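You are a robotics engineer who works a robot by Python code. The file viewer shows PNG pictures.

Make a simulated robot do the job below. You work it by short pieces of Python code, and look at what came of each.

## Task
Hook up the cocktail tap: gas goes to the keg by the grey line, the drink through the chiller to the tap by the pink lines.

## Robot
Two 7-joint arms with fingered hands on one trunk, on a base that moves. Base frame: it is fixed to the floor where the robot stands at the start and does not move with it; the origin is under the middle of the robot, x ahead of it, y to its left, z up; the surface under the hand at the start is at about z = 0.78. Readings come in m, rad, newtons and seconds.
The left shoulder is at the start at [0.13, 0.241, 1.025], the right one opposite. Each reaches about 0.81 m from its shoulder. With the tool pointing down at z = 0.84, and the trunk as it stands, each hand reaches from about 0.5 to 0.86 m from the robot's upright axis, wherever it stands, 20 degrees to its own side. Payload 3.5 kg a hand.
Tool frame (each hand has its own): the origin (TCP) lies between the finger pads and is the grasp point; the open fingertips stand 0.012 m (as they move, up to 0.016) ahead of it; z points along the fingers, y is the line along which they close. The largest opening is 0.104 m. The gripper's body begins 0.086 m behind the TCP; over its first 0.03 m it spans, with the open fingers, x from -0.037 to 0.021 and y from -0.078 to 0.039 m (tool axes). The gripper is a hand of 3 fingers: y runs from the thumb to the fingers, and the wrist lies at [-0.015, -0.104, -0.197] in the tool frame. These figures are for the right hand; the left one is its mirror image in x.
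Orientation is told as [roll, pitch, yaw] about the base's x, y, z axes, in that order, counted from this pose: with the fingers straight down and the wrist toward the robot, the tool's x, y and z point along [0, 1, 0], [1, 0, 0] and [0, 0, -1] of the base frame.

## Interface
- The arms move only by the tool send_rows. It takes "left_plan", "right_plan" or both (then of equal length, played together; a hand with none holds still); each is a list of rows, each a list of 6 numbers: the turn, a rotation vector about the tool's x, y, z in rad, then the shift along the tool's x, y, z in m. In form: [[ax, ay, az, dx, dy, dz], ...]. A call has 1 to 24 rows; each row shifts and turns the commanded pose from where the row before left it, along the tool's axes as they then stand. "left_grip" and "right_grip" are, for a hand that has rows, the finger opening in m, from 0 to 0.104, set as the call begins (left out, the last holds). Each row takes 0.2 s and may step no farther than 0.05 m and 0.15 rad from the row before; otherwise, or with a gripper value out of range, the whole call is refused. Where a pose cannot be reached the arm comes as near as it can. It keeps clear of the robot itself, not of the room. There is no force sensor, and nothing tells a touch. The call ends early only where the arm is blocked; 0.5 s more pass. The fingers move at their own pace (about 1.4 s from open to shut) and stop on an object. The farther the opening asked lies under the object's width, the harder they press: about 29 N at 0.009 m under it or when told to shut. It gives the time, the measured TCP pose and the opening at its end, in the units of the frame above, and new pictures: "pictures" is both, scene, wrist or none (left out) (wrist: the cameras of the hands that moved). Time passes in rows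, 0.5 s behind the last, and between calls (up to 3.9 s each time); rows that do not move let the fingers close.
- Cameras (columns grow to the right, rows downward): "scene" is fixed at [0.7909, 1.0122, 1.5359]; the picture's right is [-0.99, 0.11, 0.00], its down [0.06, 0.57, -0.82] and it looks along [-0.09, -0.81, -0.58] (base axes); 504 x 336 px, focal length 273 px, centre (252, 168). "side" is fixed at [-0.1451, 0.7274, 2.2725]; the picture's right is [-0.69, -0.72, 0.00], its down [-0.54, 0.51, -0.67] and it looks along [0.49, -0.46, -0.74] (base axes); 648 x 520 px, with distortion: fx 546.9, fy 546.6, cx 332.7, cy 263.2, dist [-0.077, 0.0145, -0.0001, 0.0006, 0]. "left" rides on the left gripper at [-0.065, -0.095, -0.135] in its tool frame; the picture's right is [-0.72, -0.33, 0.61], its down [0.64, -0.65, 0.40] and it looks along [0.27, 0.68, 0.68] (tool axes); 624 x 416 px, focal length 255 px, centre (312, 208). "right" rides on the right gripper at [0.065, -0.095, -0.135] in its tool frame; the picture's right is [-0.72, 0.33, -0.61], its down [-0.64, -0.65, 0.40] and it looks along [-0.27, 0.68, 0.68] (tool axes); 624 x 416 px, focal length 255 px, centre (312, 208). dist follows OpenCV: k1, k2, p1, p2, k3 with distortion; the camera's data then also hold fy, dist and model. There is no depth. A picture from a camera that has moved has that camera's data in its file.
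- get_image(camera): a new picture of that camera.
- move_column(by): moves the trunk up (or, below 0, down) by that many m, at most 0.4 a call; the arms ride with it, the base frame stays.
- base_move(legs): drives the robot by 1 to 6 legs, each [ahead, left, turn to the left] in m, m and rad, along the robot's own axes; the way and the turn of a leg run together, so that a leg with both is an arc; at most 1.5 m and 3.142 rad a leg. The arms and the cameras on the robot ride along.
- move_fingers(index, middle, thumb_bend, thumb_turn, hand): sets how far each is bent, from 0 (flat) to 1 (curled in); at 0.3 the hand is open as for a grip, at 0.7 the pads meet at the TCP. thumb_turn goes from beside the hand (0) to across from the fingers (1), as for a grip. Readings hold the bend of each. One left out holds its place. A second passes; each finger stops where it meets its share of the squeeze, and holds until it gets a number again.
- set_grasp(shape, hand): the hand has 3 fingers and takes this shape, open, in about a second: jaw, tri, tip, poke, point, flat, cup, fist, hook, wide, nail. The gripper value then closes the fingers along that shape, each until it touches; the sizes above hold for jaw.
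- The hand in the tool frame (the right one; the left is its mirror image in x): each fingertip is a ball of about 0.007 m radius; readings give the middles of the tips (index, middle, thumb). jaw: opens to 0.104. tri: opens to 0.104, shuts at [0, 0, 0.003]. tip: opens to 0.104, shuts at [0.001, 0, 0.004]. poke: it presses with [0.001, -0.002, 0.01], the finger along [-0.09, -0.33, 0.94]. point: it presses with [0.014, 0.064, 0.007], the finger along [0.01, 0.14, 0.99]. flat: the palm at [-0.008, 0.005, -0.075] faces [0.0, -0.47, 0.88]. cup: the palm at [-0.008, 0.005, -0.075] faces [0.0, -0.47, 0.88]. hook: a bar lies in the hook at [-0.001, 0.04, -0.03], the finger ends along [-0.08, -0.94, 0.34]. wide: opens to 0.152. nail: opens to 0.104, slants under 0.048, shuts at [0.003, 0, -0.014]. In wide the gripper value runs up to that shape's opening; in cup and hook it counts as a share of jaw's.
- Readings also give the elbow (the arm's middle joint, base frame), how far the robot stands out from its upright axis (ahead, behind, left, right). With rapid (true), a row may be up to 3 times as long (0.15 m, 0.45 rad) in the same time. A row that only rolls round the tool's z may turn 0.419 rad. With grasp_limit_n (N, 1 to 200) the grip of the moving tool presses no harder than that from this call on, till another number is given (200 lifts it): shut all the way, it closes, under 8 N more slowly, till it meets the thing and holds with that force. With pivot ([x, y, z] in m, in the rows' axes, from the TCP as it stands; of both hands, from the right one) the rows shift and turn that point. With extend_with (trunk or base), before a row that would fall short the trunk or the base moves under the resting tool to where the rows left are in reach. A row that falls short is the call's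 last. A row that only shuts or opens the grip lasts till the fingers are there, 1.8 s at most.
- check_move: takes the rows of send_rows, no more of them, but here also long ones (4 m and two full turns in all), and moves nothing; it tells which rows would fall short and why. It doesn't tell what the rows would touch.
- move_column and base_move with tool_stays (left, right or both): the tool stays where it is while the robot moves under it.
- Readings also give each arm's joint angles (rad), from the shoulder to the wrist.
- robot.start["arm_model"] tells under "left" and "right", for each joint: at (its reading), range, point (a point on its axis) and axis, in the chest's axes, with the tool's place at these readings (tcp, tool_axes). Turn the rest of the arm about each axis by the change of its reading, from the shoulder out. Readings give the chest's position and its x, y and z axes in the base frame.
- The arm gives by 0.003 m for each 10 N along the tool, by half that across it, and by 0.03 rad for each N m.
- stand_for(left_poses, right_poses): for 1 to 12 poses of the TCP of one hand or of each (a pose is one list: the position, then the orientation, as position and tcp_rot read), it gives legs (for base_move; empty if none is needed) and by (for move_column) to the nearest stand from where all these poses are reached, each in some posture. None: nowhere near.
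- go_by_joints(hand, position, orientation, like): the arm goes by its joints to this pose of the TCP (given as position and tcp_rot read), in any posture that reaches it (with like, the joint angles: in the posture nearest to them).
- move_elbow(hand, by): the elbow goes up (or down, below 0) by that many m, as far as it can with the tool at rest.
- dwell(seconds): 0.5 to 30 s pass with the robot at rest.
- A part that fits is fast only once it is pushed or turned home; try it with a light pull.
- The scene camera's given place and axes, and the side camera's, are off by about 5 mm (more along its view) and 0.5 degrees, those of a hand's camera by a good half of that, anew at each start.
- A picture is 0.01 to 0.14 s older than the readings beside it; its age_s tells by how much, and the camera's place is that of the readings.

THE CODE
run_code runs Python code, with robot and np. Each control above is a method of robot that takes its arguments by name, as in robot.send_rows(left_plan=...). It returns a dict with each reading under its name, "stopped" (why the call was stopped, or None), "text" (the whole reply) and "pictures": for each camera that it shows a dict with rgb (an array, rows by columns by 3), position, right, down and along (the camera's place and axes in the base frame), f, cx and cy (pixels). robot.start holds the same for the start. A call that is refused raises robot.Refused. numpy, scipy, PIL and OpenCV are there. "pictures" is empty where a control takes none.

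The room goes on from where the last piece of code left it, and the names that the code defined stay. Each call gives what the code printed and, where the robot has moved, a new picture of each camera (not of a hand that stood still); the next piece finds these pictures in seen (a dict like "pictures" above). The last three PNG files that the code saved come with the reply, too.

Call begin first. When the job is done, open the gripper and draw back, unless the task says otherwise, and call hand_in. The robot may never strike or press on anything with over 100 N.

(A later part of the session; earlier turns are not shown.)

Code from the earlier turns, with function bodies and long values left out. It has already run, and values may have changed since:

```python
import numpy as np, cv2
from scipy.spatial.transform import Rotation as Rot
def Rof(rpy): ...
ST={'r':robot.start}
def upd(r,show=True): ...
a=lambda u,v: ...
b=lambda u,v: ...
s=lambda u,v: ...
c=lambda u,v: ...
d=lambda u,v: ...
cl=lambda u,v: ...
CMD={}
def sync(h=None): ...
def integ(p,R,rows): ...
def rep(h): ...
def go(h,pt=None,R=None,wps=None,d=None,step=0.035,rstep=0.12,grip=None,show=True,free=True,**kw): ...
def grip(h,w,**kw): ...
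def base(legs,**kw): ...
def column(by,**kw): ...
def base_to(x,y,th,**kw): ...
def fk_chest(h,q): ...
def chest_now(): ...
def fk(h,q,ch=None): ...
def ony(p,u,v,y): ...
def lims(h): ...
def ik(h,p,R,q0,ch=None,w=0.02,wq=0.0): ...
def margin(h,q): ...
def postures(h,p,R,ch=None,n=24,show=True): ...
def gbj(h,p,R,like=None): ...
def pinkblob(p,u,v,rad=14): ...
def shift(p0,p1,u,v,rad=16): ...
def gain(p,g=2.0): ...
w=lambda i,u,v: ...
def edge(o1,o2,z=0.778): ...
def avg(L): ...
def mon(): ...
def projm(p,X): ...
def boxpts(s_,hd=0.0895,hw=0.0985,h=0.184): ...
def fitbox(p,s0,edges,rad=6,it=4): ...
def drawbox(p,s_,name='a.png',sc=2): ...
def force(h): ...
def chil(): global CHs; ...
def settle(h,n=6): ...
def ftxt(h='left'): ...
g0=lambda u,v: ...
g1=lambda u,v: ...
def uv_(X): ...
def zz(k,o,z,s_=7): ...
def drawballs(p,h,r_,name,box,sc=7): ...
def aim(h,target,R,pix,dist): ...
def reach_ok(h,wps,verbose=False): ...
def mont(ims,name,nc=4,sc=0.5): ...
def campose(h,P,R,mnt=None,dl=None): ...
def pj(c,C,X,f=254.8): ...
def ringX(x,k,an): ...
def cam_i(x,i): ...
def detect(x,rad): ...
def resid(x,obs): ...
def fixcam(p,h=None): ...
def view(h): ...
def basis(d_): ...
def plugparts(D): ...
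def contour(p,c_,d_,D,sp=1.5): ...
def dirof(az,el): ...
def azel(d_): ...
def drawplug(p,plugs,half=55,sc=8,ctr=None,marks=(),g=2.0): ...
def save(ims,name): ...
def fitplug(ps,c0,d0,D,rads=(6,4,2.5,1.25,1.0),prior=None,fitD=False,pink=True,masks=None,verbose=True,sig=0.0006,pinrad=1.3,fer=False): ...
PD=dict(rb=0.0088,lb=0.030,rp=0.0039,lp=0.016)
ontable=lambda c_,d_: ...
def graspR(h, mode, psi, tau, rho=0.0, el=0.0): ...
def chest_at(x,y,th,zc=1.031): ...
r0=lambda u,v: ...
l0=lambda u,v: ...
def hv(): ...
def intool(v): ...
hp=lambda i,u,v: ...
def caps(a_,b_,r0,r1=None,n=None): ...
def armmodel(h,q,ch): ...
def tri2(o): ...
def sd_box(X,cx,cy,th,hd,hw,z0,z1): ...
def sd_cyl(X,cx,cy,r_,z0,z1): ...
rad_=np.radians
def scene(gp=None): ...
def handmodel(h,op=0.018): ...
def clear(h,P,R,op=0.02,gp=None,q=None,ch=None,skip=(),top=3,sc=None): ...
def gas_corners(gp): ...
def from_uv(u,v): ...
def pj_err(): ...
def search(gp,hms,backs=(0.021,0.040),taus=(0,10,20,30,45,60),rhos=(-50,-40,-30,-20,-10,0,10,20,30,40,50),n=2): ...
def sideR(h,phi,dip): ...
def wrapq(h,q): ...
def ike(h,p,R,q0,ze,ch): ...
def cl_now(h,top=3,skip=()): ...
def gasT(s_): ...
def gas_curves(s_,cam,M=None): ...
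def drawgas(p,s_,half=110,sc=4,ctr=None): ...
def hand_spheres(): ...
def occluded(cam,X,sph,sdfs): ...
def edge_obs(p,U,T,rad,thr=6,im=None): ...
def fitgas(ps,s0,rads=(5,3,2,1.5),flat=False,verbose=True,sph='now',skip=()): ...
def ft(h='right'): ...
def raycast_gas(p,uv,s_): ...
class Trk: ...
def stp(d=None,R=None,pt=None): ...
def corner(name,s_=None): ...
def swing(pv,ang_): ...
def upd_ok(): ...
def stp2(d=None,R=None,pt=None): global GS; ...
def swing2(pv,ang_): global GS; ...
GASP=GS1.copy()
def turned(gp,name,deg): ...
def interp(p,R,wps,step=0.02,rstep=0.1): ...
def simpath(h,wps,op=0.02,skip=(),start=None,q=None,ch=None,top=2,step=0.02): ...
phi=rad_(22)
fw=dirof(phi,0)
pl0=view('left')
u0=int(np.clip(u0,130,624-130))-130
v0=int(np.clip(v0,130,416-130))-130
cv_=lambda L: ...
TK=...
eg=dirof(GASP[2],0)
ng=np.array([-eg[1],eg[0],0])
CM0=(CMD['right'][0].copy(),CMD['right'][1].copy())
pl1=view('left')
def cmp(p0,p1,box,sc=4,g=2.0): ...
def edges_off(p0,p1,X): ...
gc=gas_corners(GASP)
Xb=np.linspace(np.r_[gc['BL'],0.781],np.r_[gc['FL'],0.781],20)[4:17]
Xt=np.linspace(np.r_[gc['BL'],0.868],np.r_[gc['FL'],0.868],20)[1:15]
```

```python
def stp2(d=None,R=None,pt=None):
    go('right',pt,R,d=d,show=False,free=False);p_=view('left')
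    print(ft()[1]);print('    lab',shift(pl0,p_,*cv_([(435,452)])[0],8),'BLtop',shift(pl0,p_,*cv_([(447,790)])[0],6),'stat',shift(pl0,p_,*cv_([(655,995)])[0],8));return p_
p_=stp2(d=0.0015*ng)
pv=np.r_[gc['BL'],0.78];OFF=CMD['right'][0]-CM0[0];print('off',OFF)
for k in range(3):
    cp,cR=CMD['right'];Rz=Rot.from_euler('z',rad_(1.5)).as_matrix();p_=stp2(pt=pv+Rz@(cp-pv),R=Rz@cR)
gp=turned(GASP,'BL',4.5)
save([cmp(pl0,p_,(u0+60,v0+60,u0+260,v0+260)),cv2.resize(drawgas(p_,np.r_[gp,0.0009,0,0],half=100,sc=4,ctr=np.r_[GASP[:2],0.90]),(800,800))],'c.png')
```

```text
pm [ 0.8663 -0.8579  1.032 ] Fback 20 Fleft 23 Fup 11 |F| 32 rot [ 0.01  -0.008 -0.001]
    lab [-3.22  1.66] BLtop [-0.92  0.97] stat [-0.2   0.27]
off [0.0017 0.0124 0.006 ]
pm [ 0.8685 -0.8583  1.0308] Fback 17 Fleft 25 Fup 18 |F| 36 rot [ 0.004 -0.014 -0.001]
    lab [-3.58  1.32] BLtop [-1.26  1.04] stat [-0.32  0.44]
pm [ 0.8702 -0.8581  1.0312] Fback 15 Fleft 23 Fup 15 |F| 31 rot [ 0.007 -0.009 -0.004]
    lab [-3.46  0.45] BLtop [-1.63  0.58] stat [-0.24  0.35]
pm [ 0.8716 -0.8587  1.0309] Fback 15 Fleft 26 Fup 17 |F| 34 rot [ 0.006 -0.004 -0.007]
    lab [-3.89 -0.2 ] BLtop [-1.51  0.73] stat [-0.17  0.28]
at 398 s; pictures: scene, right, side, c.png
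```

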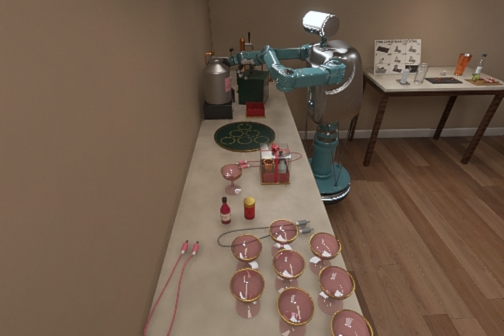

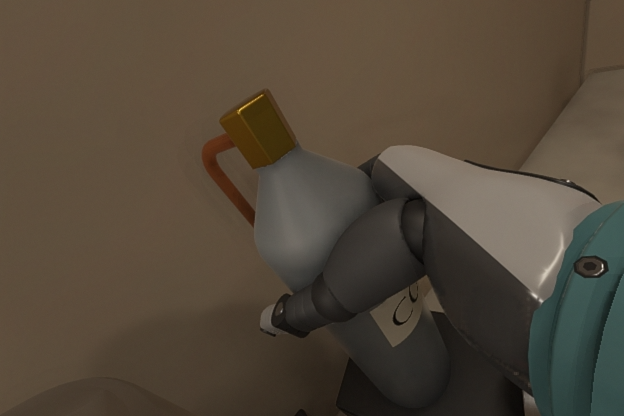

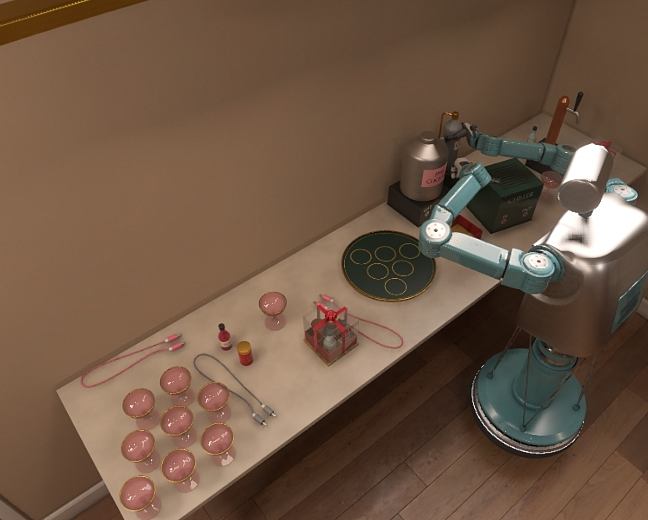

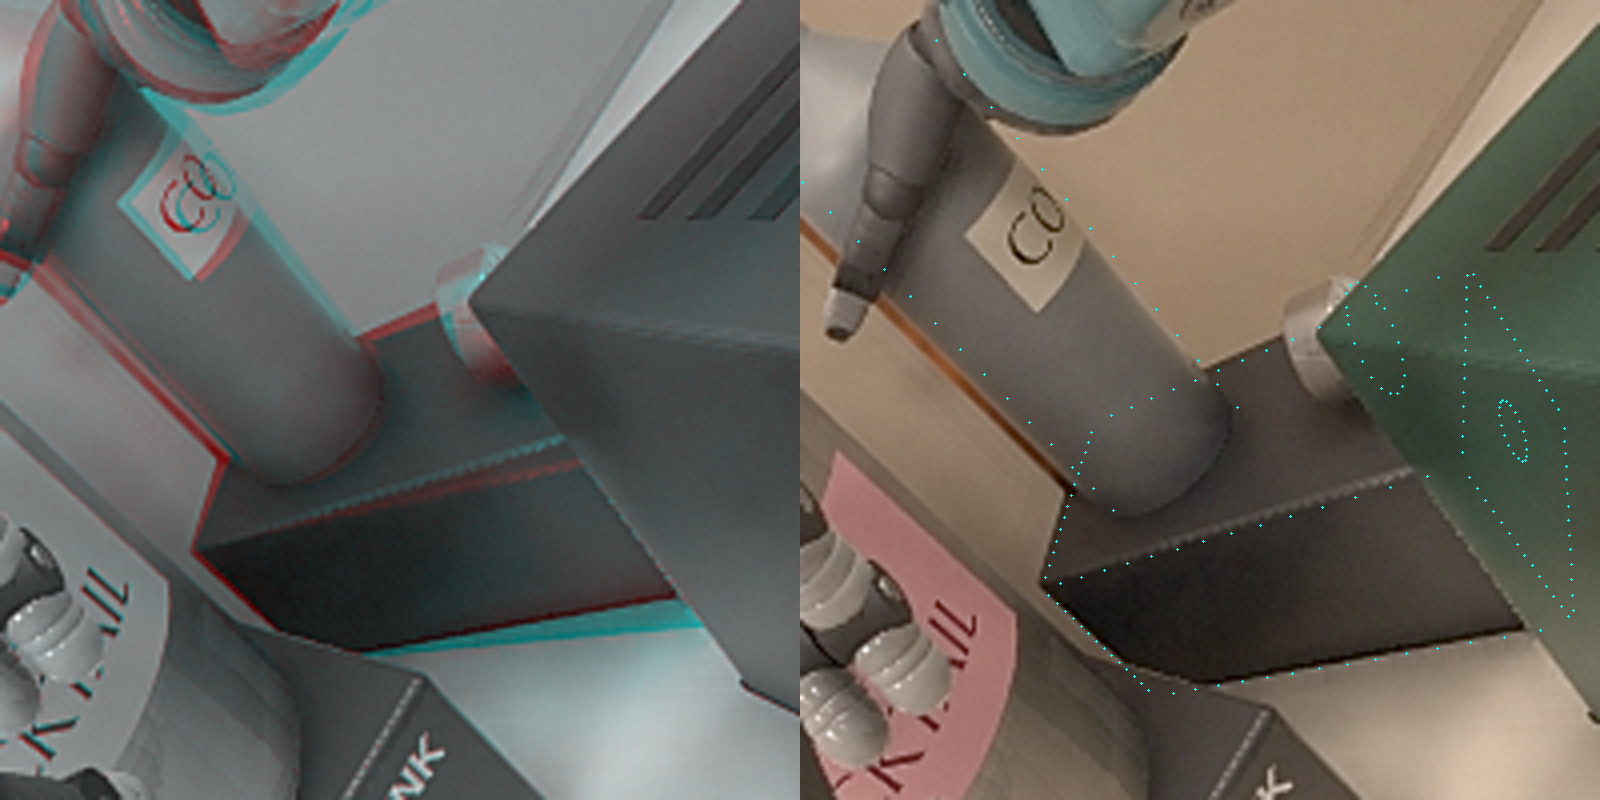

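```python
Rz=Rot.from_euler('z',rad_(4.5)).as_matrix();back=-(Rz@OFF)
for k in range(3): p_=stp2(d=back/3)
grip('right',0.098);upd(robot.dwell(seconds=1),False);sync('right')
GASP=turned(GASP,'BL',4.5);fw=dirof(phi+rad_(4.5),0)
go('right',d=-0.03*fw,step=0.01);go('right',d=-0.06*fw+[0,0,0.02],step=0.02);cl_now('right')
wps=[(np.array([0.76,-0.92,1.08]),CMD['right'][1]),(np.array([0.72,-1.02,1.08]),Rof([0,0.1,0.45])),(np.array([0.74,-1.04,1.04]),Rof([0,0.1,0.45]))]
simpath('right',wps,0.096);reach_ok('right',wps,True)
```

```text
pm [ 0.8711 -0.8636  1.0298] Fback 15 Fleft 29 Fup 12 |F| 35 rot [ 0.012 -0.006 -0.002]
    lab [-2.15 -1.24] BLtop [-1.33  0.24] stat [-0.24  0.4 ]
pm [ 0.8726 -0.8634  1.0278] Fback 6 Fleft 6 Fup 8 |F| 11 rot [ 0.014 -0.006 -0.001]
    lab [-1.05 -1.88] BLtop [-1.01 -0.01] stat [-0.06  0.04]
pm [ 0.8729 -0.8635  1.0275] Fback -0 Fleft -18 Fup -6 |F| 19 rot [ 0.009 -0.007 -0.002]
    lab [-0.87 -2.08] BLtop [-0.93 -0.36] stat [ 0.24 -0.45]
right at [ 0.8718 -0.8664  1.0271] [1.195, 0.002, -1.111] meas-cmd mm [-1.6 -0.2  0.3] rot [ 0.005 -0.006 -0.003] open 0.1029 bend [0.3, 0.32, 0.3, 0.97] elb [0.4348, -1.0239, 1.0578] q [1.604, 0.525, -1.318, 1.367, 0.23, -1.045, 2.581] t 401.5
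  tips [[0.0054, 0.0593, 0.0028], [-0.0117, 0.0558, 0.0042], [-0.0003, -0.0601, 0.0013]]
right at [ 0.8468 -0.8789  1.0274] [1.192, 0.0, -1.11] meas-cmd mm [2.2 0.7 0.1] rot [-0.     0.005  0.002] open 0.0972 bend [0.32, 0.32, 0.32, 0.98] elb [0.4199, -1.0515, 1.0514] q [1.576, 0.618, -1.299, 1.518, 0.229, -1.103, 2.59] t 403.7
right at [ 0.7918 -0.9022  1.0477] [1.192, 0.002, -1.11] meas-cmd mm [0.3 4.  0.4] rot [0.001 0.005 0.001] open 0.0972 bend [0.32, 0.32, 0.33, 0.98] elb [0.385, -1.0928, 1.0633] q [1.569, 0.803, -1.271, 1.798, 0.278, -1.208, 2.595] t 404.9
   clear [(35.5, 'bottle', 'index'), (78.3, 'chiller', 'forearm'), (85.7, 'keg', 'thumb')]
 seg 0 ikerr 0.0000 margin 0.42 q [ 1.6   0.91 -1.22  1.94  0.36 -1.27  2.55] [(46.2, 'bottle', 'index'), (88.0, 'chiller', 'forearm')]
 seg 1 ikerr 0.0001 margin 0.51 q [ 2.03  0.72 -1.29  0.9   1.61 -1.5  -0.3 ] [(66.5, 'bottle', 'index'), (98.3, 'chiller', 'thumb')]
 seg 2 ikerr 0.0001 margin 0.53 q [ 1.96  0.68 -1.3   0.76  1.61 -1.43 -0.42] [(96.4, 'bottle', 'index'), (101.4, 'chiller', 'thumb')]
right every row is in reach
at 405 s; pictures: scene, right, side
```

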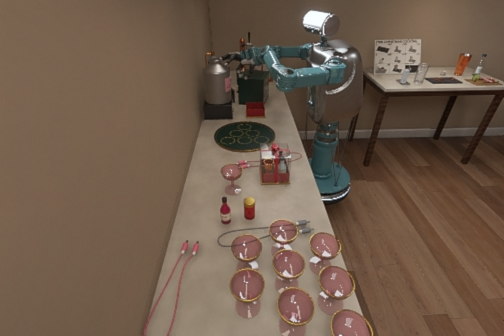

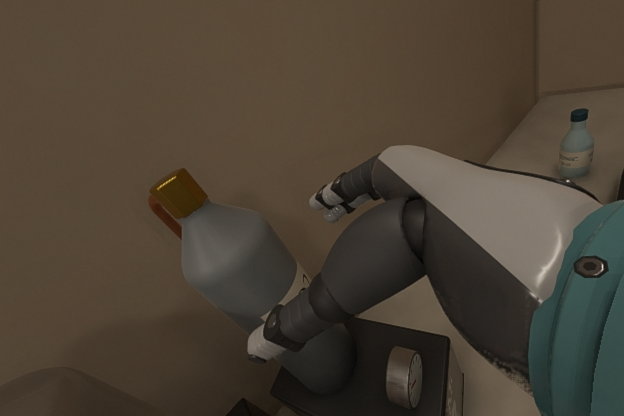

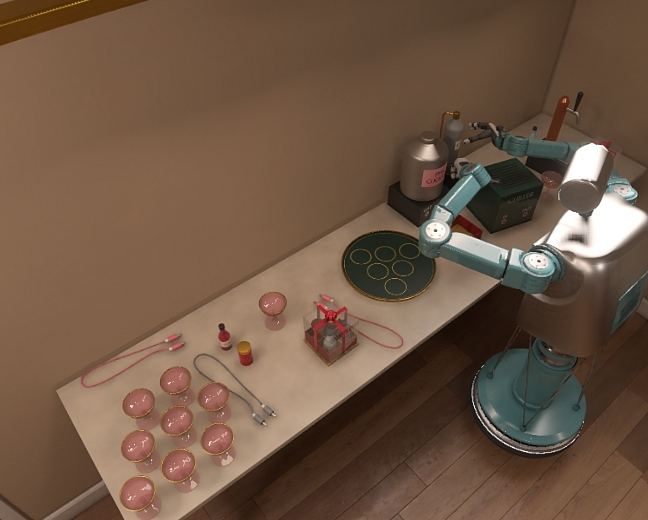

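```python
go('right',wps=wps,grip=0.028);cl_now('right')
pr=view('right');s_,txt=fitgas([pr],GASP,flat=True,skip=('b1','b2'))
pl=view('left');s2_,txt=fitgas([pr,pl],GASP,flat=True,skip=('b1','b2'))
save(drawgas(pr,s_,half=150,sc=3),'g.png');print(s_,gas_corners(s_[:3]))
```

```text
right at [ 0.742  -1.0433  1.0421] [0.007, 0.102, 0.452] meas-cmd mm [ 2.  -3.3  2.1] rot [0.005 0.005 0.001] open 0.0271 bend [0.6, 0.6, 0.6, 1.0] elb [0.4116, -1.0566, 1.1627] q [1.969, 0.654, -1.328, 0.695, 1.639, -1.422, -0.459] t 409.4
   clear [(114.1, 'bottle', 'index'), (117.6, 'wall', 'middle'), (118.9, 'chiller', 'thumb')]
gas shift mm [  6.8 -40.7] turn 26.2 tilt [0. 0.] lift {'FL': 0.4, 'FR': 0.4, 'BL': 0.4, 'BR': 0.4} n 118 res 0.28
gas shift mm [  6.5 -41.2] turn 26.1 tilt [0. 0.] lift {'FL': 1.4, 'FR': 1.4, 'BL': 1.4, 'BR': 1.4} n 162 res 0.33
[ 0.8176 -0.8869  0.3597  0.0004  0.      0.    ] {'FL': array([ 0.714 , -0.8671]), 'FR': array([ 0.7527, -0.9701]), 'BL': array([ 0.8824, -0.8038]), 'BR': array([ 0.9212, -0.9067]), 'S': array([ 0.7333, -0.9186])}
at 409 s; pictures: scene, right, side, g.png
```

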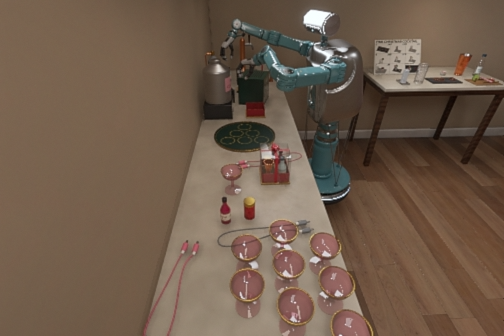

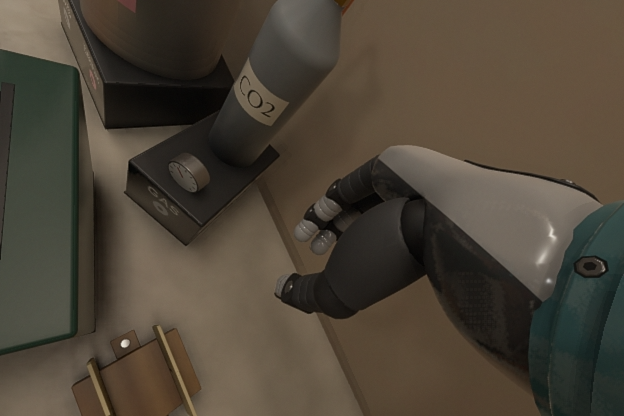

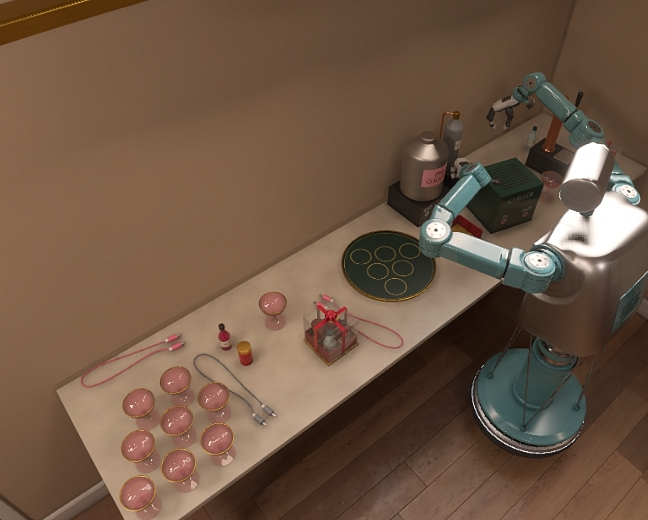

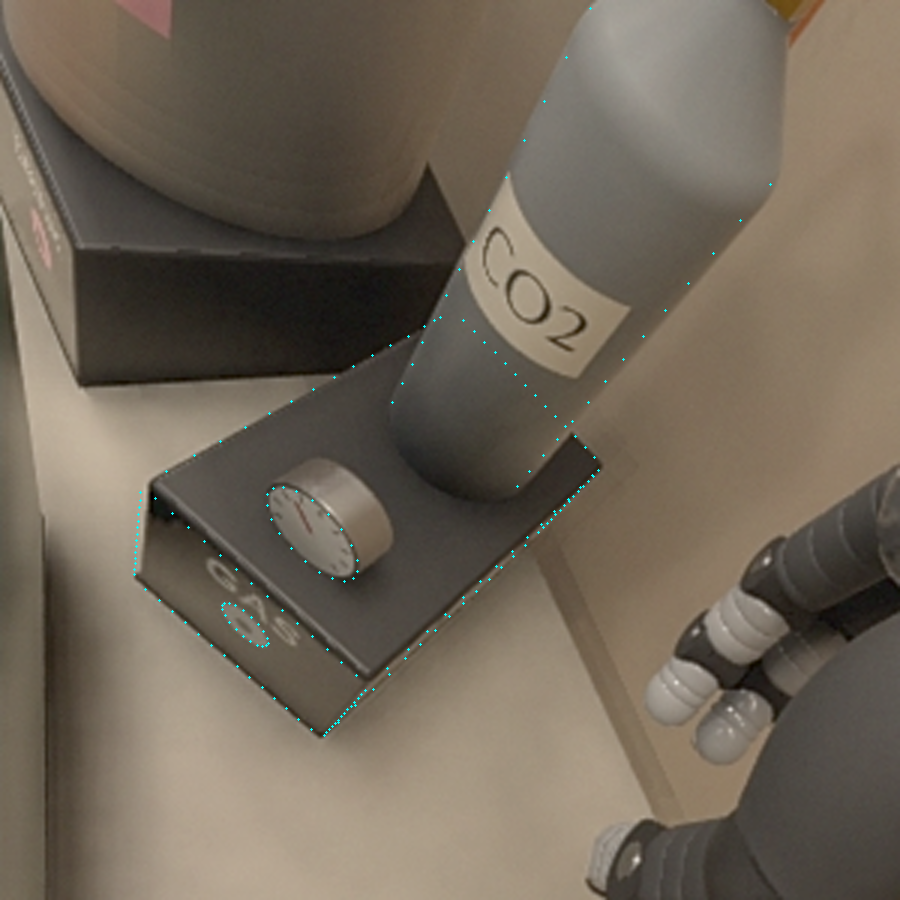

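```python
GASP=s_[:3].copy();GS2=s_.copy()
print(lims('right'),lims('left'))
def gpose(h,mode,c_,psi,tau=15,back=0.021,rho=0,z=0.7932):
    R=graspR(h,mode,psi,rad_(tau),rad_(rho));P=np.array(c_,float)+dirof(psi,0)*(0.015-back);P[2]=z;return P,R
QRB=np.array([1.7,-0.05,-1.16,0.58,1.7,-1.27,-1.47]);QLB=np.array([1.61,0.26,-1.24,1.26,1.24,-1.04,-0.42])
def edge_x(y): return 0.38+y*0.0629*0.9
def scan(tasks,xs,ys,ths,zcs=(1.031,),n=6,sk=()):
    out=[];sc=scene()
    for x_ in xs:
      for y_ in ys:
        if edge_x(y_)-x_<0.255: continue
        for th in ths:
          for zc in zcs:
            ch=chest_at(x_,y_,th,zc);m=9;qs=[]
            for h,P,R,q0 in tasks:
                q,e_,pts=ik(h,P,R,q0,ch,w=0.02)
                if e_>0.002: m=-1;break
                m=min(m,margin(h,q).min());qs.append(np.round(q,2).tolist())
            if m>0: out.append((round(float(m),2),(x_,y_,th,zc),qs))
    out.sort(key=lambda o:-o[0])
    for o in out[:n]: print(o)
    return out
Pa,Ra=gpose('right','B',[0.7263,-0.081,0.789],rad_(14.5))
o=scan([('right',Pa,Ra,QRB),('right',Pa+[0,0,0.15],Ra,QRB)],(0.0,0.05,0.1),(-0.4,-0.3,-0.2,-0.1,0.0),(-0.06,0.2,0.45),(0.97,1.031,1.1),n=12)
```

```text
[[-1.1519  2.9671]
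 [-0.4014  2.5656]
 [-2.5656  2.5656]
 [ 0.0349  2.5133]
 [-2.8623  2.8623]
 [-2.0071  2.0071]
 [-3.002   3.002 ]] [[-1.1519  2.9671]
 [-0.4014  2.5656]
 [-2.5656  2.5656]
 [ 0.0349  2.5133]
 [-2.8623  2.8623]
 [-2.0071  2.0071]
 [-3.002   3.002 ]]
(0.82, (0.1, -0.2, 0.45, 1.1), [[1.25, 0.69, -1.06, 1.49, 1.41, -1.02, -0.85], [1.63, 0.74, -1.17, 1.55, 1.62, -1.19, -0.71]])
(0.79, (0.1, -0.1, 0.45, 1.1), [[1.09, 0.95, -0.92, 1.65, 1.54, -1.03, -1.0], [1.55, 1.03, -1.09, 1.71, 1.75, -1.22, -0.84]])
(0.78, (0.1, -0.3, 0.45, 1.1), [[1.36, 0.38, -1.13, 1.19, 1.34, -1.0, -0.83], [1.68, 0.42, -1.19, 1.26, 1.53, -1.17, -0.69]])
(0.77, (0.05, -0.2, 0.45, 1.1), [[1.29, 0.59, -1.0, 1.21, 1.48, -1.08, -1.07], [1.64, 0.65, -1.13, 1.28, 1.65, -1.24, -0.9]])
(0.75, (0.1, -0.3, 0.45, 1.031), [[1.56, 0.49, -1.18, 1.42, 1.39, -1.07, -0.63], [1.9, 0.46, -1.21, 1.35, 1.61, -1.26, -0.58]])
(0.75, (0.1, -0.1, 0.2, 1.1), [[1.31, 0.52, -1.09, 1.33, 1.52, -1.1, -1.11], [1.65, 0.57, -1.17, 1.39, 1.72, -1.25, -0.94]])
(0.74, (0.1, 0.0, 0.45, 1.1), [[0.79, 1.14, -0.61, 1.68, 1.69, -1.09, -1.23], [1.39, 1.28, -0.92, 1.74, 1.9, -1.27, -1.05]])
(0.73, (0.05, -0.1, 0.45, 1.1), [[1.17, 0.84, -0.9, 1.38, 1.59, -1.11, -1.17], [1.59, 0.92, -1.09, 1.44, 1.77, -1.27, -1.0]])
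(0.73, (0.1, -0.2, 0.45, 1.031), [[1.48, 0.8, -1.13, 1.69, 1.48, -1.08, -0.69], [1.87, 0.78, -1.18, 1.62, 1.71, -1.28, -0.61]])
(0.71, (0.05, -0.3, 0.45, 1.031), [[1.58, 0.41, -1.12, 1.15, 1.46, -1.11, -0.86], [1.9, 0.38, -1.17, 1.06, 1.63, -1.3, -0.8]])
(0.71, (0.1, -0.2, 0.2, 1.031), [[1.58, 0.34, -1.21, 1.33, 1.5, -1.11, -0.84], [1.9, 0.31, -1.2, 1.26, 1.71, -1.28, -0.77]])
(0.7, (0.0, -0.2, 0.45, 1.1), [[1.38, 0.43, -0.92, 0.81, 1.5, -1.15, -1.33], [1.68, 0.5, -1.08, 0.9, 1.65, -1.31, -1.14]])
at 409 s; pictures: none, as the robot has not moved
```

```python
wl=[(np.array([0.62,-0.62,1.08]),CMD['left'][1]),(np.array([0.66,-0.40,1.10]),Rof([0,-0.3,-0.3]))]
wr=[(np.array([0.68,-1.0,1.10]),Rof([0,0.0,0.45])),(np.array([0.64,-0.92,1.10]),Rof([0,-0.3,0.35]))]
simpath('left',wl);simpath('right',wr)
if reach_ok('left',wl) and reach_ok('right',wr):
    go('left',wps=wl);go('right',wps=wr);cl_now('left');cl_now('right')
```

```text
seg 0 ikerr 0.0000 margin 0.41 q [ 1.89  0.67 -1.25  2.11  1.04 -1.25  0.96] [(52.2, 'keg', 'middle'), (144.8, 'chiller', 'index')]
 seg 1 ikerr 0.0000 margin 0.38 q [ 1.89  1.16 -1.17  2.03  1.27 -1.24  0.67] [(107.1, 'keg', 'middle'), (207.3, 'chiller', 'index'), (227.0, 'gift', 'elbow')]
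 seg 0 ikerr 0.0002 margin 0.58 q [ 2.02  0.92 -1.28  1.3   1.65 -1.42 -0.09] [(113.4, 'chiller', 'thumb'), (114.6, 'bottle', 'index')]
 seg 1 ikerr 0.0001 margin 0.57 q [ 1.94  1.14 -1.24  1.94  1.41 -1.12  0.47] [(117.6, 'chiller', 'thumb'), (135.8, 'bottle', 'middle')]
left at [ 0.6614 -0.3995  1.099 ] [0.003, -0.301, -0.307] meas-cmd mm [ 1.4  0.5 -1. ] rot [ 0.002 -0.002 -0.006] open 0.0194 bend [0.62, 0.62, 0.63, 1.0] elb [0.3597, -0.1455, 1.1267] q [1.866, 1.152, -1.101, 2.026, 1.272, -1.272, 0.648] t 411.9
right at [ 0.6402 -0.9211  1.1002] [0.001, -0.297, 0.348] meas-cmd mm [ 0.2 -1.1  0.2] rot [-0.     0.003 -0.002] open 0.0271 bend [0.6, 0.6, 0.6, 1.0] elb [0.3042, -1.1506, 1.1339] q [1.939, 1.131, -1.208, 1.936, 1.415, -1.15, 0.461] t 413.6
   clear [(220.9, 'gift', 'elbow'), (223.3, 'keg', 'index'), (252.5, 'wall', 'middle')]
   clear [(116.8, 'chiller', 'thumb'), (144.1, 'bottle', 'middle'), (189.6, 'keg', 'index')]
at 414 s; pictures: scene, right, left, side
```

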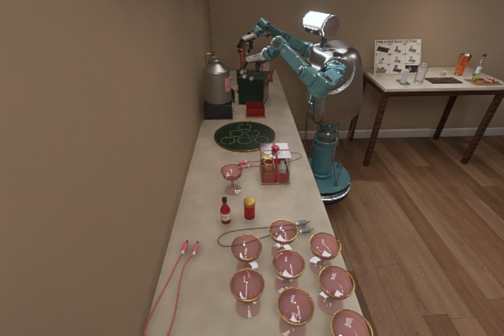

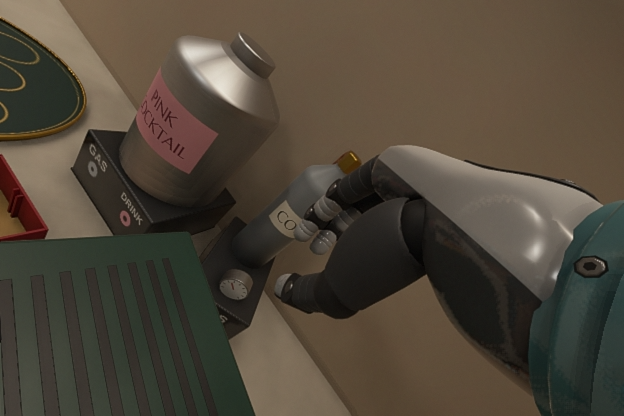

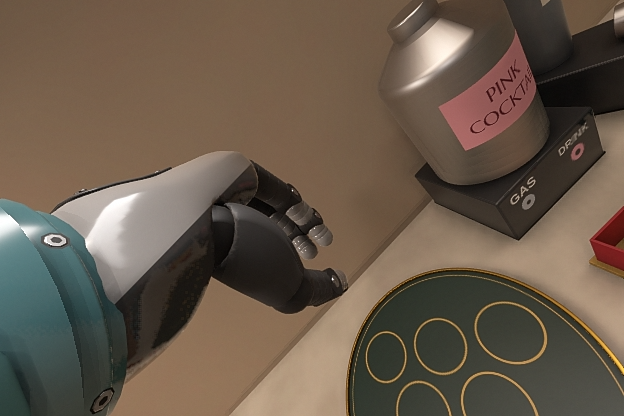

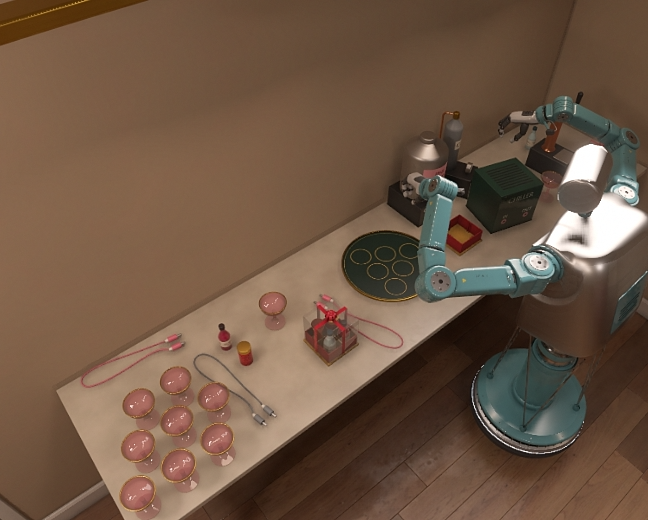

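```python
base_to(0.07,-0.18,0.3);cl_now('left');cl_now('right');print(ST['r']['chest position'])
wr=[(Pa+[0,0,0.22],Ra),(Pa+[0,0,0.07],Ra)]
simpath('right',wr,0.0225);reach_ok('right',wr,True)
```

```text
t 417.5 stopped None base [0.0715, -0.1804, 0.298] trunk [-0.2, 0.554]
  left [0.5271, 0.2442, 1.1001] [0.006, -0.302, 0.054] open 0.0194 elb [0.1537, 0.3762, 1.1266] q [1.868, 1.152, -1.101, 2.028, 1.272, -1.274, 0.648]
  right [0.6915, -0.2507, 1.1012] [0.002, -0.294, 0.71] open 0.0271 elb [0.4588, -0.5851, 1.1351] q [1.941, 1.131, -1.208, 1.93, 1.421, -1.152, 0.456]
   clear [(220.4, 'gift', 'thumb'), (276.1, 'jar', 'middle'), (291.0, 'glass2', 'index')]
   clear [(196.6, 'chiller', 'elbow'), (232.4, 'wall', 'middle'), (237.8, 'redbox', 'elbow')]
[0.1493, -0.1553, 1.1065]
 seg 0 ikerr 0.0001 margin 0.62 q [ 1.83  0.45 -1.24  1.15  1.78 -1.29 -0.92] [(106.9, 'gift', 'index'), (179.8, 'glass2', 'middle'), (201.6, 'chiller', 'elbow')]
 seg 1 ikerr 0.0000 margin 0.75 q [ 1.56  0.49 -1.3   1.21  1.68 -1.05 -1.01] [(33.9, 'gift', 'index'), (70.8, 'table', 'index'), (126.9, 'glass2', 'middle')]
right every row is in reach
at 418 s; pictures: scene, right, left, side
```

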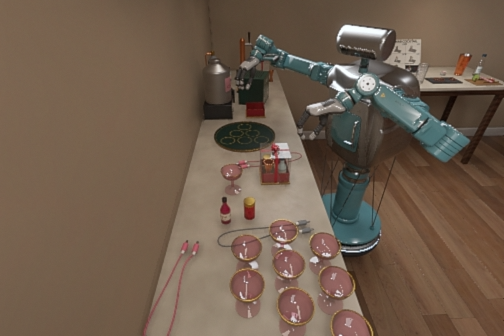

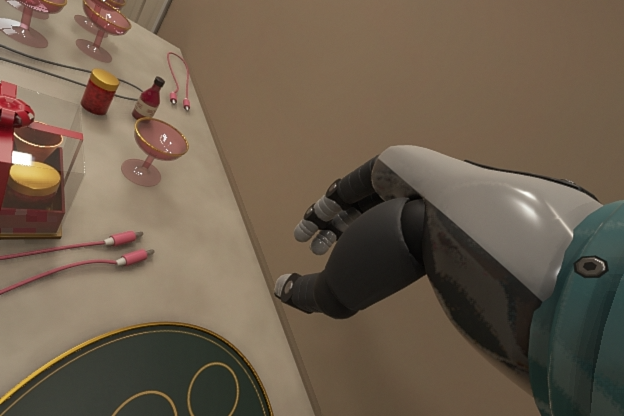

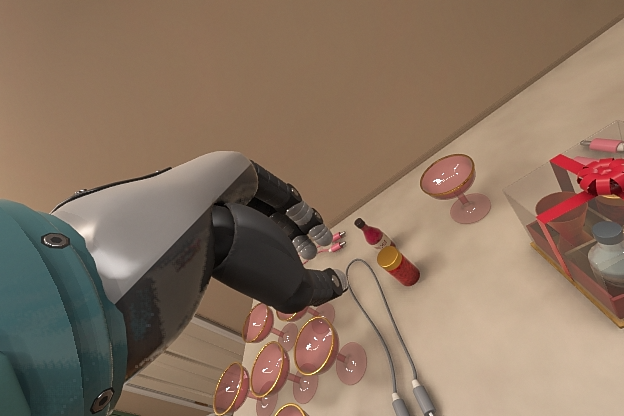

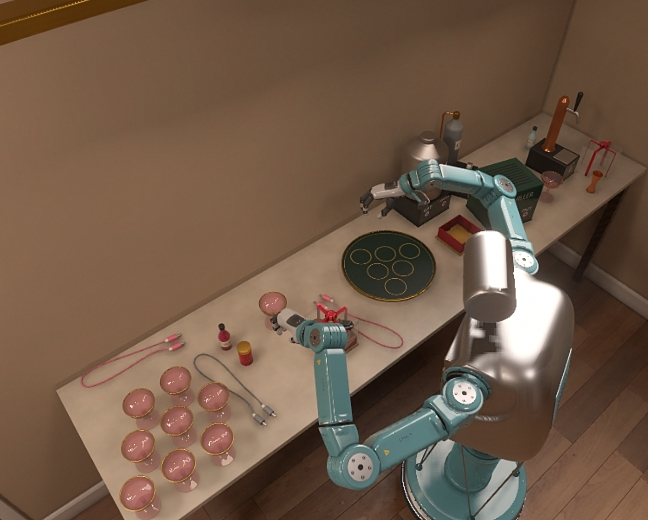

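```python
go('right',wps=wr,grip=0.0225);settle('right',4);cl_now('right')
p1=view('right')
ca,da,_=fitplug([p1],np.array([0.7263,-0.081,0.789]),dirof(rad_(14.5),0),PD,prior=ontable)
cb,db,_=fitplug([p1],np.array([0.7171,-0.0455,0.789]),dirof(rad_(14.5),0),PD,prior=ontable)
save(drawplug(p1,[(ca,da,PD),(cb,db,PD)],half=70,sc=7),'p.png')
```

```text
right at [ 0.7223 -0.0817  0.8632] [-0.262, 0.0, 1.825] meas-cmd mm [1.8 0.8 0. ] rot [ 0.    -0.     0.001] open 0.022 bend [0.61, 0.61, 0.62, 1.0] elb [0.5336, -0.4067, 1.043] q [1.555, 0.483, -1.292, 1.197, 1.686, -1.056, -1.025] t 421.0
   clear [(34.5, 'gift', 'index'), (69.1, 'table', 'index'), (99.2, 'tray', 'thumb')]
plug c [ 0.7262 -0.0811  0.789 ] az/el deg [14.8 -0.1] n [(39, 17)] med px 0.12  
plug c [ 0.717  -0.0458  0.7892] az/el deg [14.6 -0.2] n [(48, 14)] med px 0.14
at 423 s; pictures: scene, right, side, p.png
```

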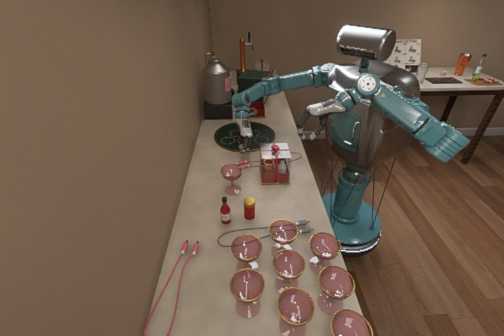

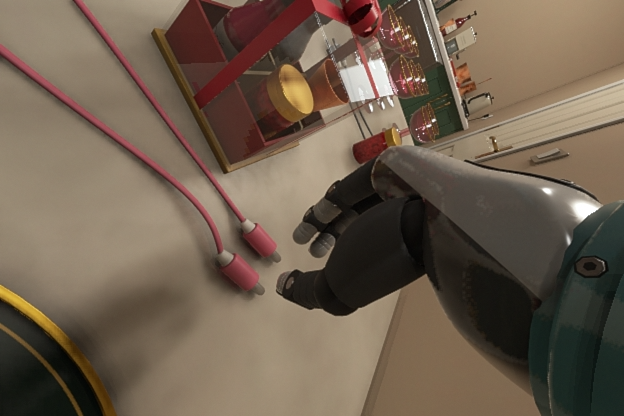

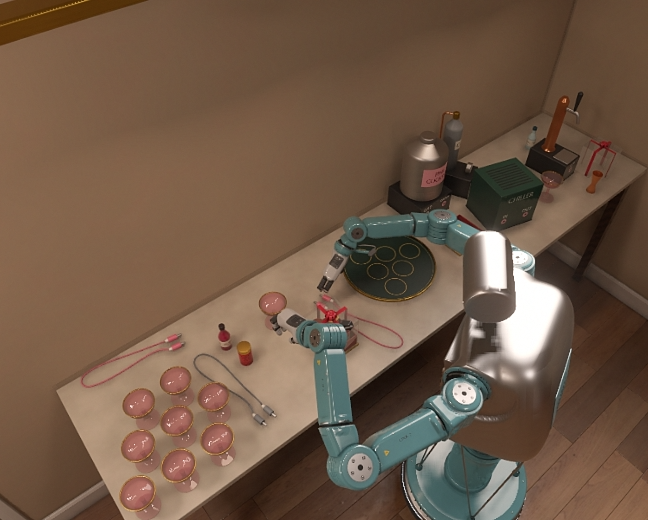

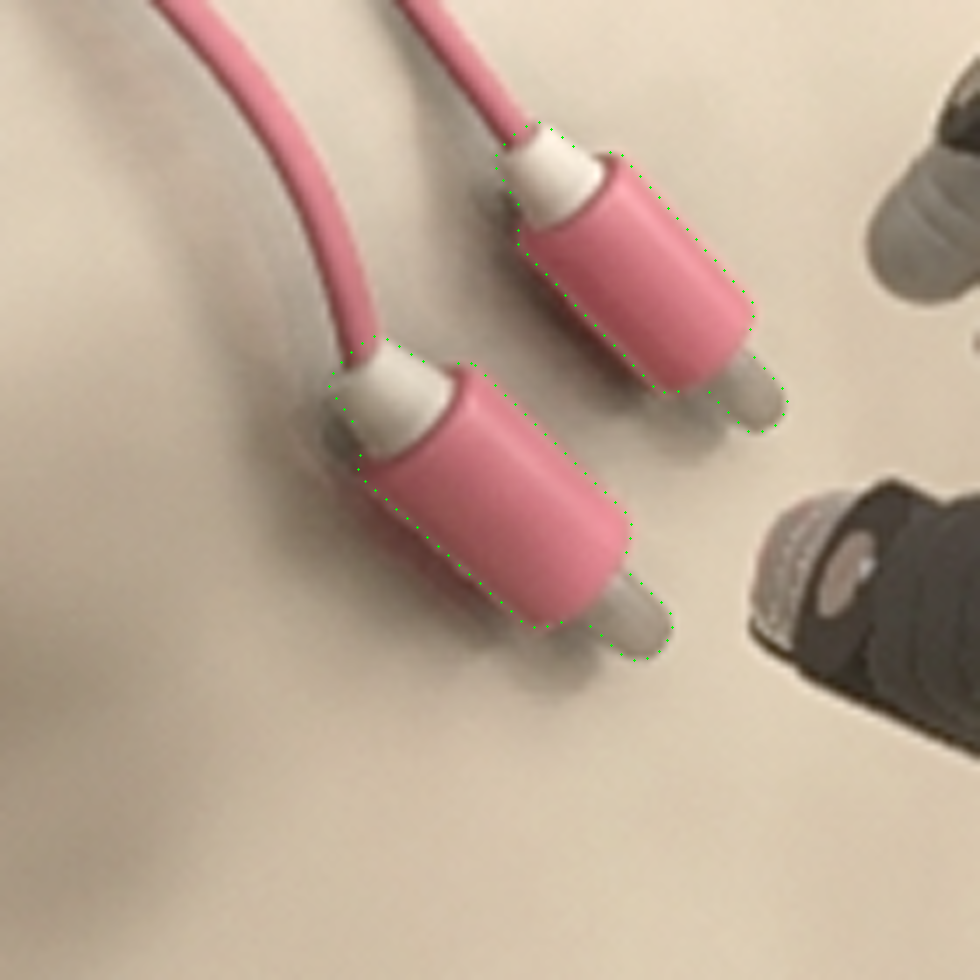

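```python
Pa,Ra=gpose('right','B',ca,azel(da)[0])
go('right',Pa+[0,0,0.022],Ra,step=0.012);e_=settle('right',4);print(np.round(e_,4));go('right',Pa+[0,0,0.020],Ra,free=False);cl_now('right')
go('right',Pa+[0,0,0.002],Ra,step=0.005,free=False)
go('right',Pa,Ra,step=0.002,free=False);cl_now('right')
p2=view('right');save(drawplug(p2,[(ca,da,PD),(cb,db,PD)],half=70,sc=7),'p.png')
```

```text
right at [ 0.721  -0.0824  0.8166] [-0.262, 0.002, 1.825] meas-cmd mm [0.6 0.2 1.4] rot [-0.002 -0.001 -0.004] open 0.022 bend [0.61, 0.61, 0.62, 1.0] elb [0.5292, -0.4064, 1.0237] q [1.489, 0.473, -1.326, 1.164, 1.682, -0.977, -1.079] t 424.3
[ 0.0002  0.0004  0.0001 -0.0013 -0.0005 -0.0026]
right at [ 0.7181 -0.0816  0.8131] [-0.263, -0.005, 1.835] meas-cmd mm [-2.3  1.  -0.1] rot [0.005 0.    0.006] open 0.022 bend [0.61, 0.61, 0.62, 1.0] elb [0.5286, -0.4062, 1.0236] q [1.477, 0.478, -1.323, 1.175, 1.682, -0.969, -1.087] t 427.0
   clear [(20.8, 'table', 'index'), (30.2, 'gift', 'index'), (72.2, 'tray', 'thumb')]
right at [ 0.7192 -0.0824  0.7968] [-0.263, -0.005, 1.835] meas-cmd mm [-1.2  0.2  1.6] rot [0.005 0.    0.006] open 0.022 bend [0.61, 0.61, 0.62, 1.0] elb [0.5279, -0.4056, 1.0123] q [1.447, 0.469, -1.319, 1.152, 1.676, -0.949, -1.114] t 428.1
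right at [ 0.7191 -0.0823  0.7965] [-0.264, -0.008, 1.831] meas-cmd mm [-1.3  0.3  3.3] rot [ 0.008 -0.     0.002] open 0.022 bend [0.61, 0.61, 0.62, 1.0] elb [0.5279, -0.4056, 1.0123] q [1.443, 0.469, -1.319, 1.152, 1.676, -0.948, -1.115] t 428.5
   clear [(4.2, 'table', 'index'), (31.6, 'gift', 'index'), (64.9, 'tray', 'thumb')]
at 429 s; pictures: scene, right, side, p.png
```

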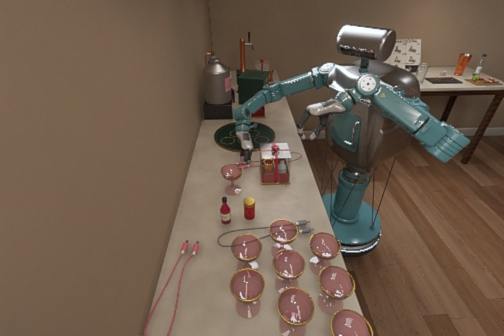

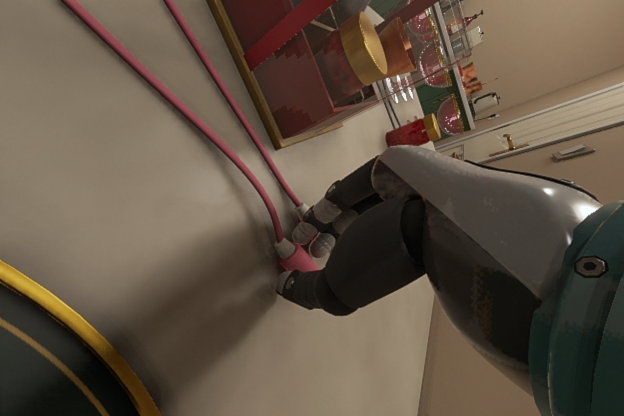

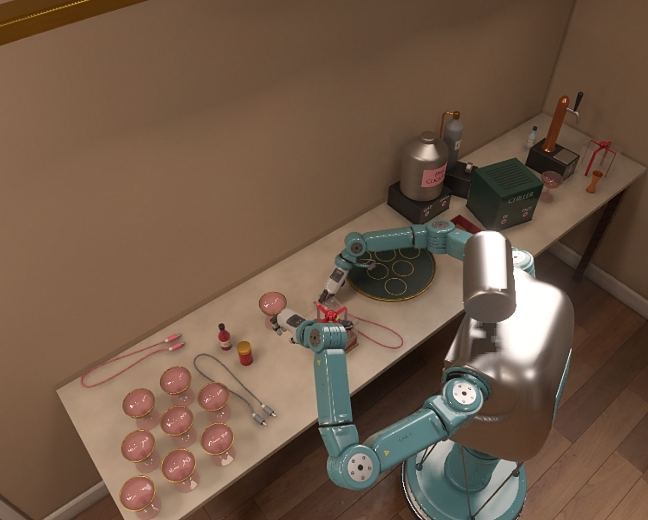

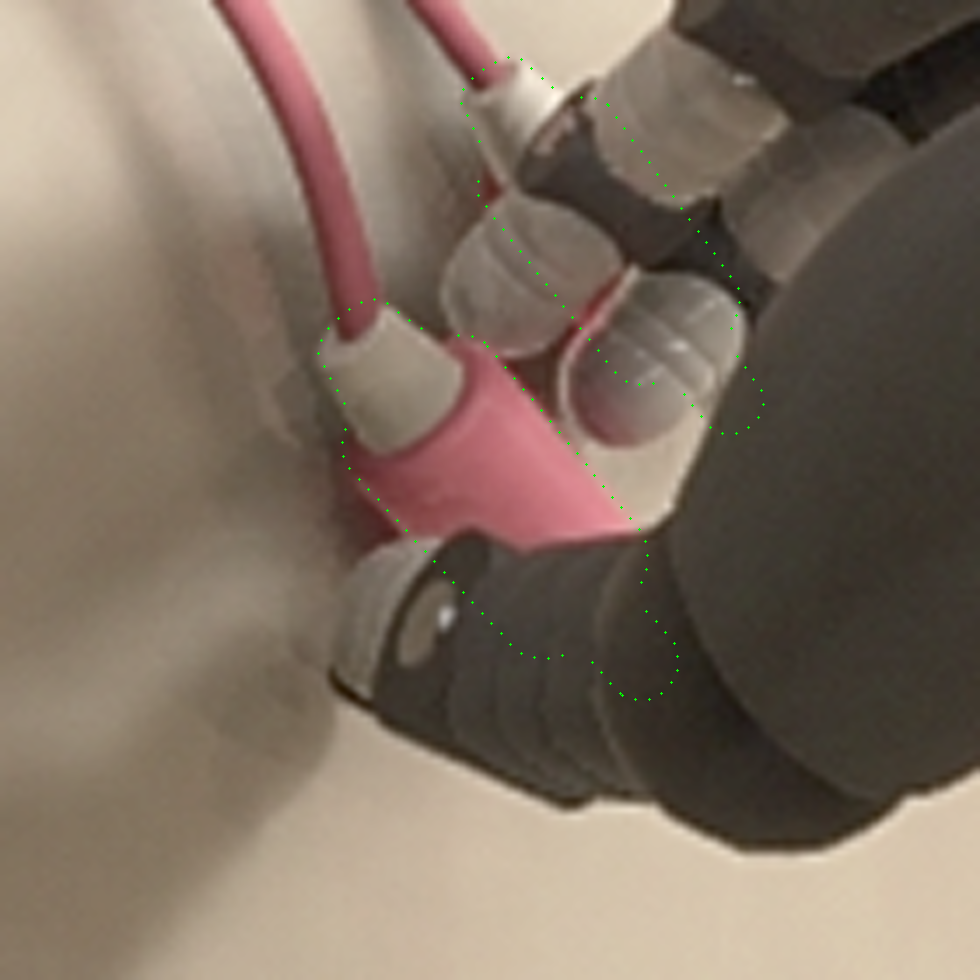

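```python
grip('right',0.0188)
go('right',Pa+[0.0005,0,0.0003],Ra,free=False);go('right',Pa+[0.0005,0,-0.0003],Ra,free=False)
p2=view('right');save(drawplug(p2,[(ca,da,PD),(cb,db,PD)],half=70,sc=7),'p.png')
```

```text
right at [ 0.7205 -0.0836  0.7946] [-0.264, -0.008, 1.831] meas-cmd mm [ 0.1 -1.   1.4] rot [ 0.008 -0.     0.002] open 0.0186 bend [0.62, 0.64, 0.62, 1.0] elb [0.528, -0.4049, 1.0113] q [1.442, 0.469, -1.318, 1.148, 1.677, -0.948, -1.121] t 429.2
  tips [[0.0061, 0.0166, 0.0042], [-0.0114, 0.0153, 0.003], [-0.0001, -0.0157, 0.0019]]
right at [ 0.7204 -0.0834  0.7949] [-0.264, -0.008, 1.829] meas-cmd mm [-0.5 -0.8  1.4] rot [ 0.008 -0.     0.   ] open 0.0186 bend [0.63, 0.63, 0.63, 1.0] elb [0.528, -0.4049, 1.0113] q [1.442, 0.469, -1.318, 1.15, 1.677, -0.946, -1.119] t 429.7
right at [ 0.7204 -0.0834  0.7948] [-0.264, -0.01, 1.829] meas-cmd mm [-0.5 -0.8  1.9] rot [0.01 0.   0.  ] open 0.0186 bend [0.63, 0.63, 0.63, 1.0] elb [0.528, -0.4049, 1.0113] q [1.442, 0.469, -1.318, 1.15, 1.676, -0.946, -1.119] t 430.0
at 430 s; pictures: scene, right, side, p.png
```

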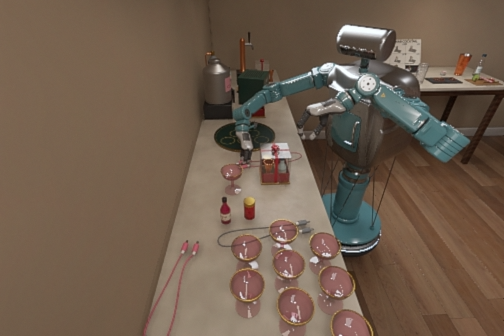

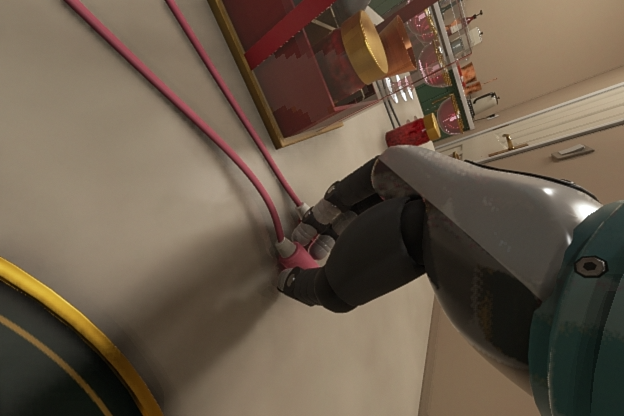

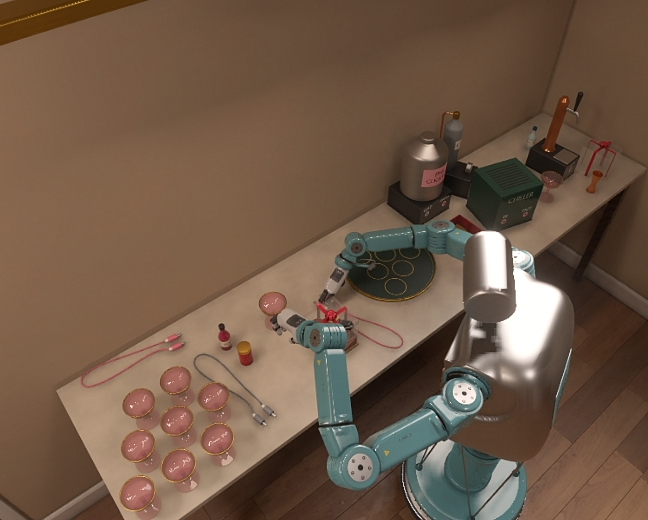

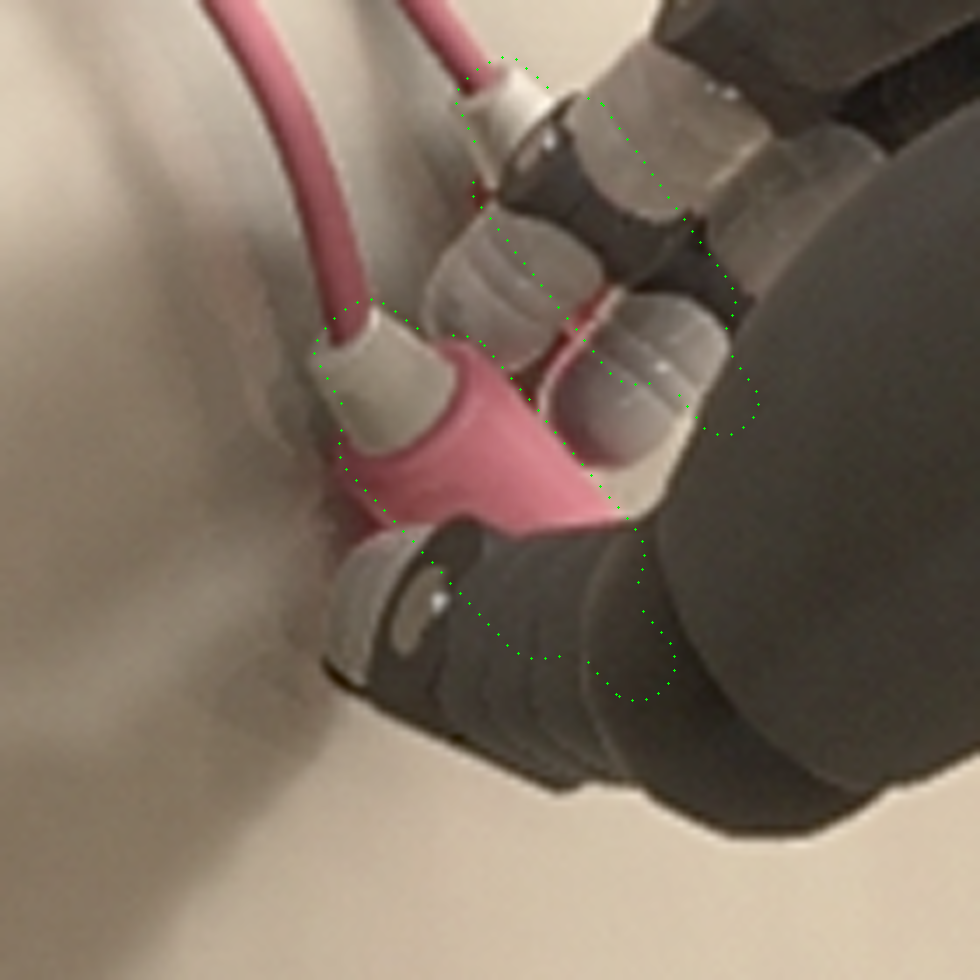

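```python
for k in range(3):
    go('right',d=[0,0,-0.001],free=False);print('   ',ST['r']['right_fingertips'])
p3=view('right');save([drawplug(p3,[(ca,da,PD),(cb,db,PD)],half=60,sc=6),cmp(p2,p3,(235,190,355,310),sc=6)],'p.png')
```

```text
right at [ 0.7197 -0.0813  0.7954] [-0.268, -0.012, 1.832] meas-cmd mm [-1.2  1.3  3.5] rot [ 0.013 -0.003  0.003] open 0.0186 bend [0.63, 0.63, 0.63, 1.0] elb [0.5262, -0.4048, 1.011] q [1.44, 0.468, -1.316, 1.148, 1.677, -0.942, -1.121] t 430.6
    [[0.0061, 0.0166, 0.0042], [-0.0106, 0.0166, 0.0041], [-0.0005, -0.0168, 0.0034]]
right at [ 0.7204 -0.083   0.7942] [-0.271, -0.015, 1.827] meas-cmd mm [-0.5 -0.4  3.3] rot [ 0.017 -0.005 -0.002] open 0.0185 bend [0.63, 0.63, 0.63, 1.0] elb [0.5268, -0.4029, 1.0088] q [1.436, 0.469, -1.312, 1.147, 1.679, -0.941, -1.126] t 431.1
    [[0.0061, 0.0166, 0.0042], [-0.0106, 0.0166, 0.0041], [-0.0005, -0.0168, 0.0034]]
right at [ 0.7203 -0.0826  0.794 ] [-0.269, -0.017, 1.832] meas-cmd mm [-0.6  0.   4.1] rot [ 0.018 -0.003  0.003] open 0.0184 bend [0.63, 0.63, 0.63, 1.0] elb [0.5268, -0.4029, 1.0088] q [1.436, 0.468, -1.311, 1.145, 1.681, -0.939, -1.129] t 431.5
    [[0.0061, 0.0166, 0.0042], [-0.0106, 0.0166, 0.0041], [-0.0005, -0.0168, 0.0034]]
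at 432 s; pictures: scene, side, p.png
```

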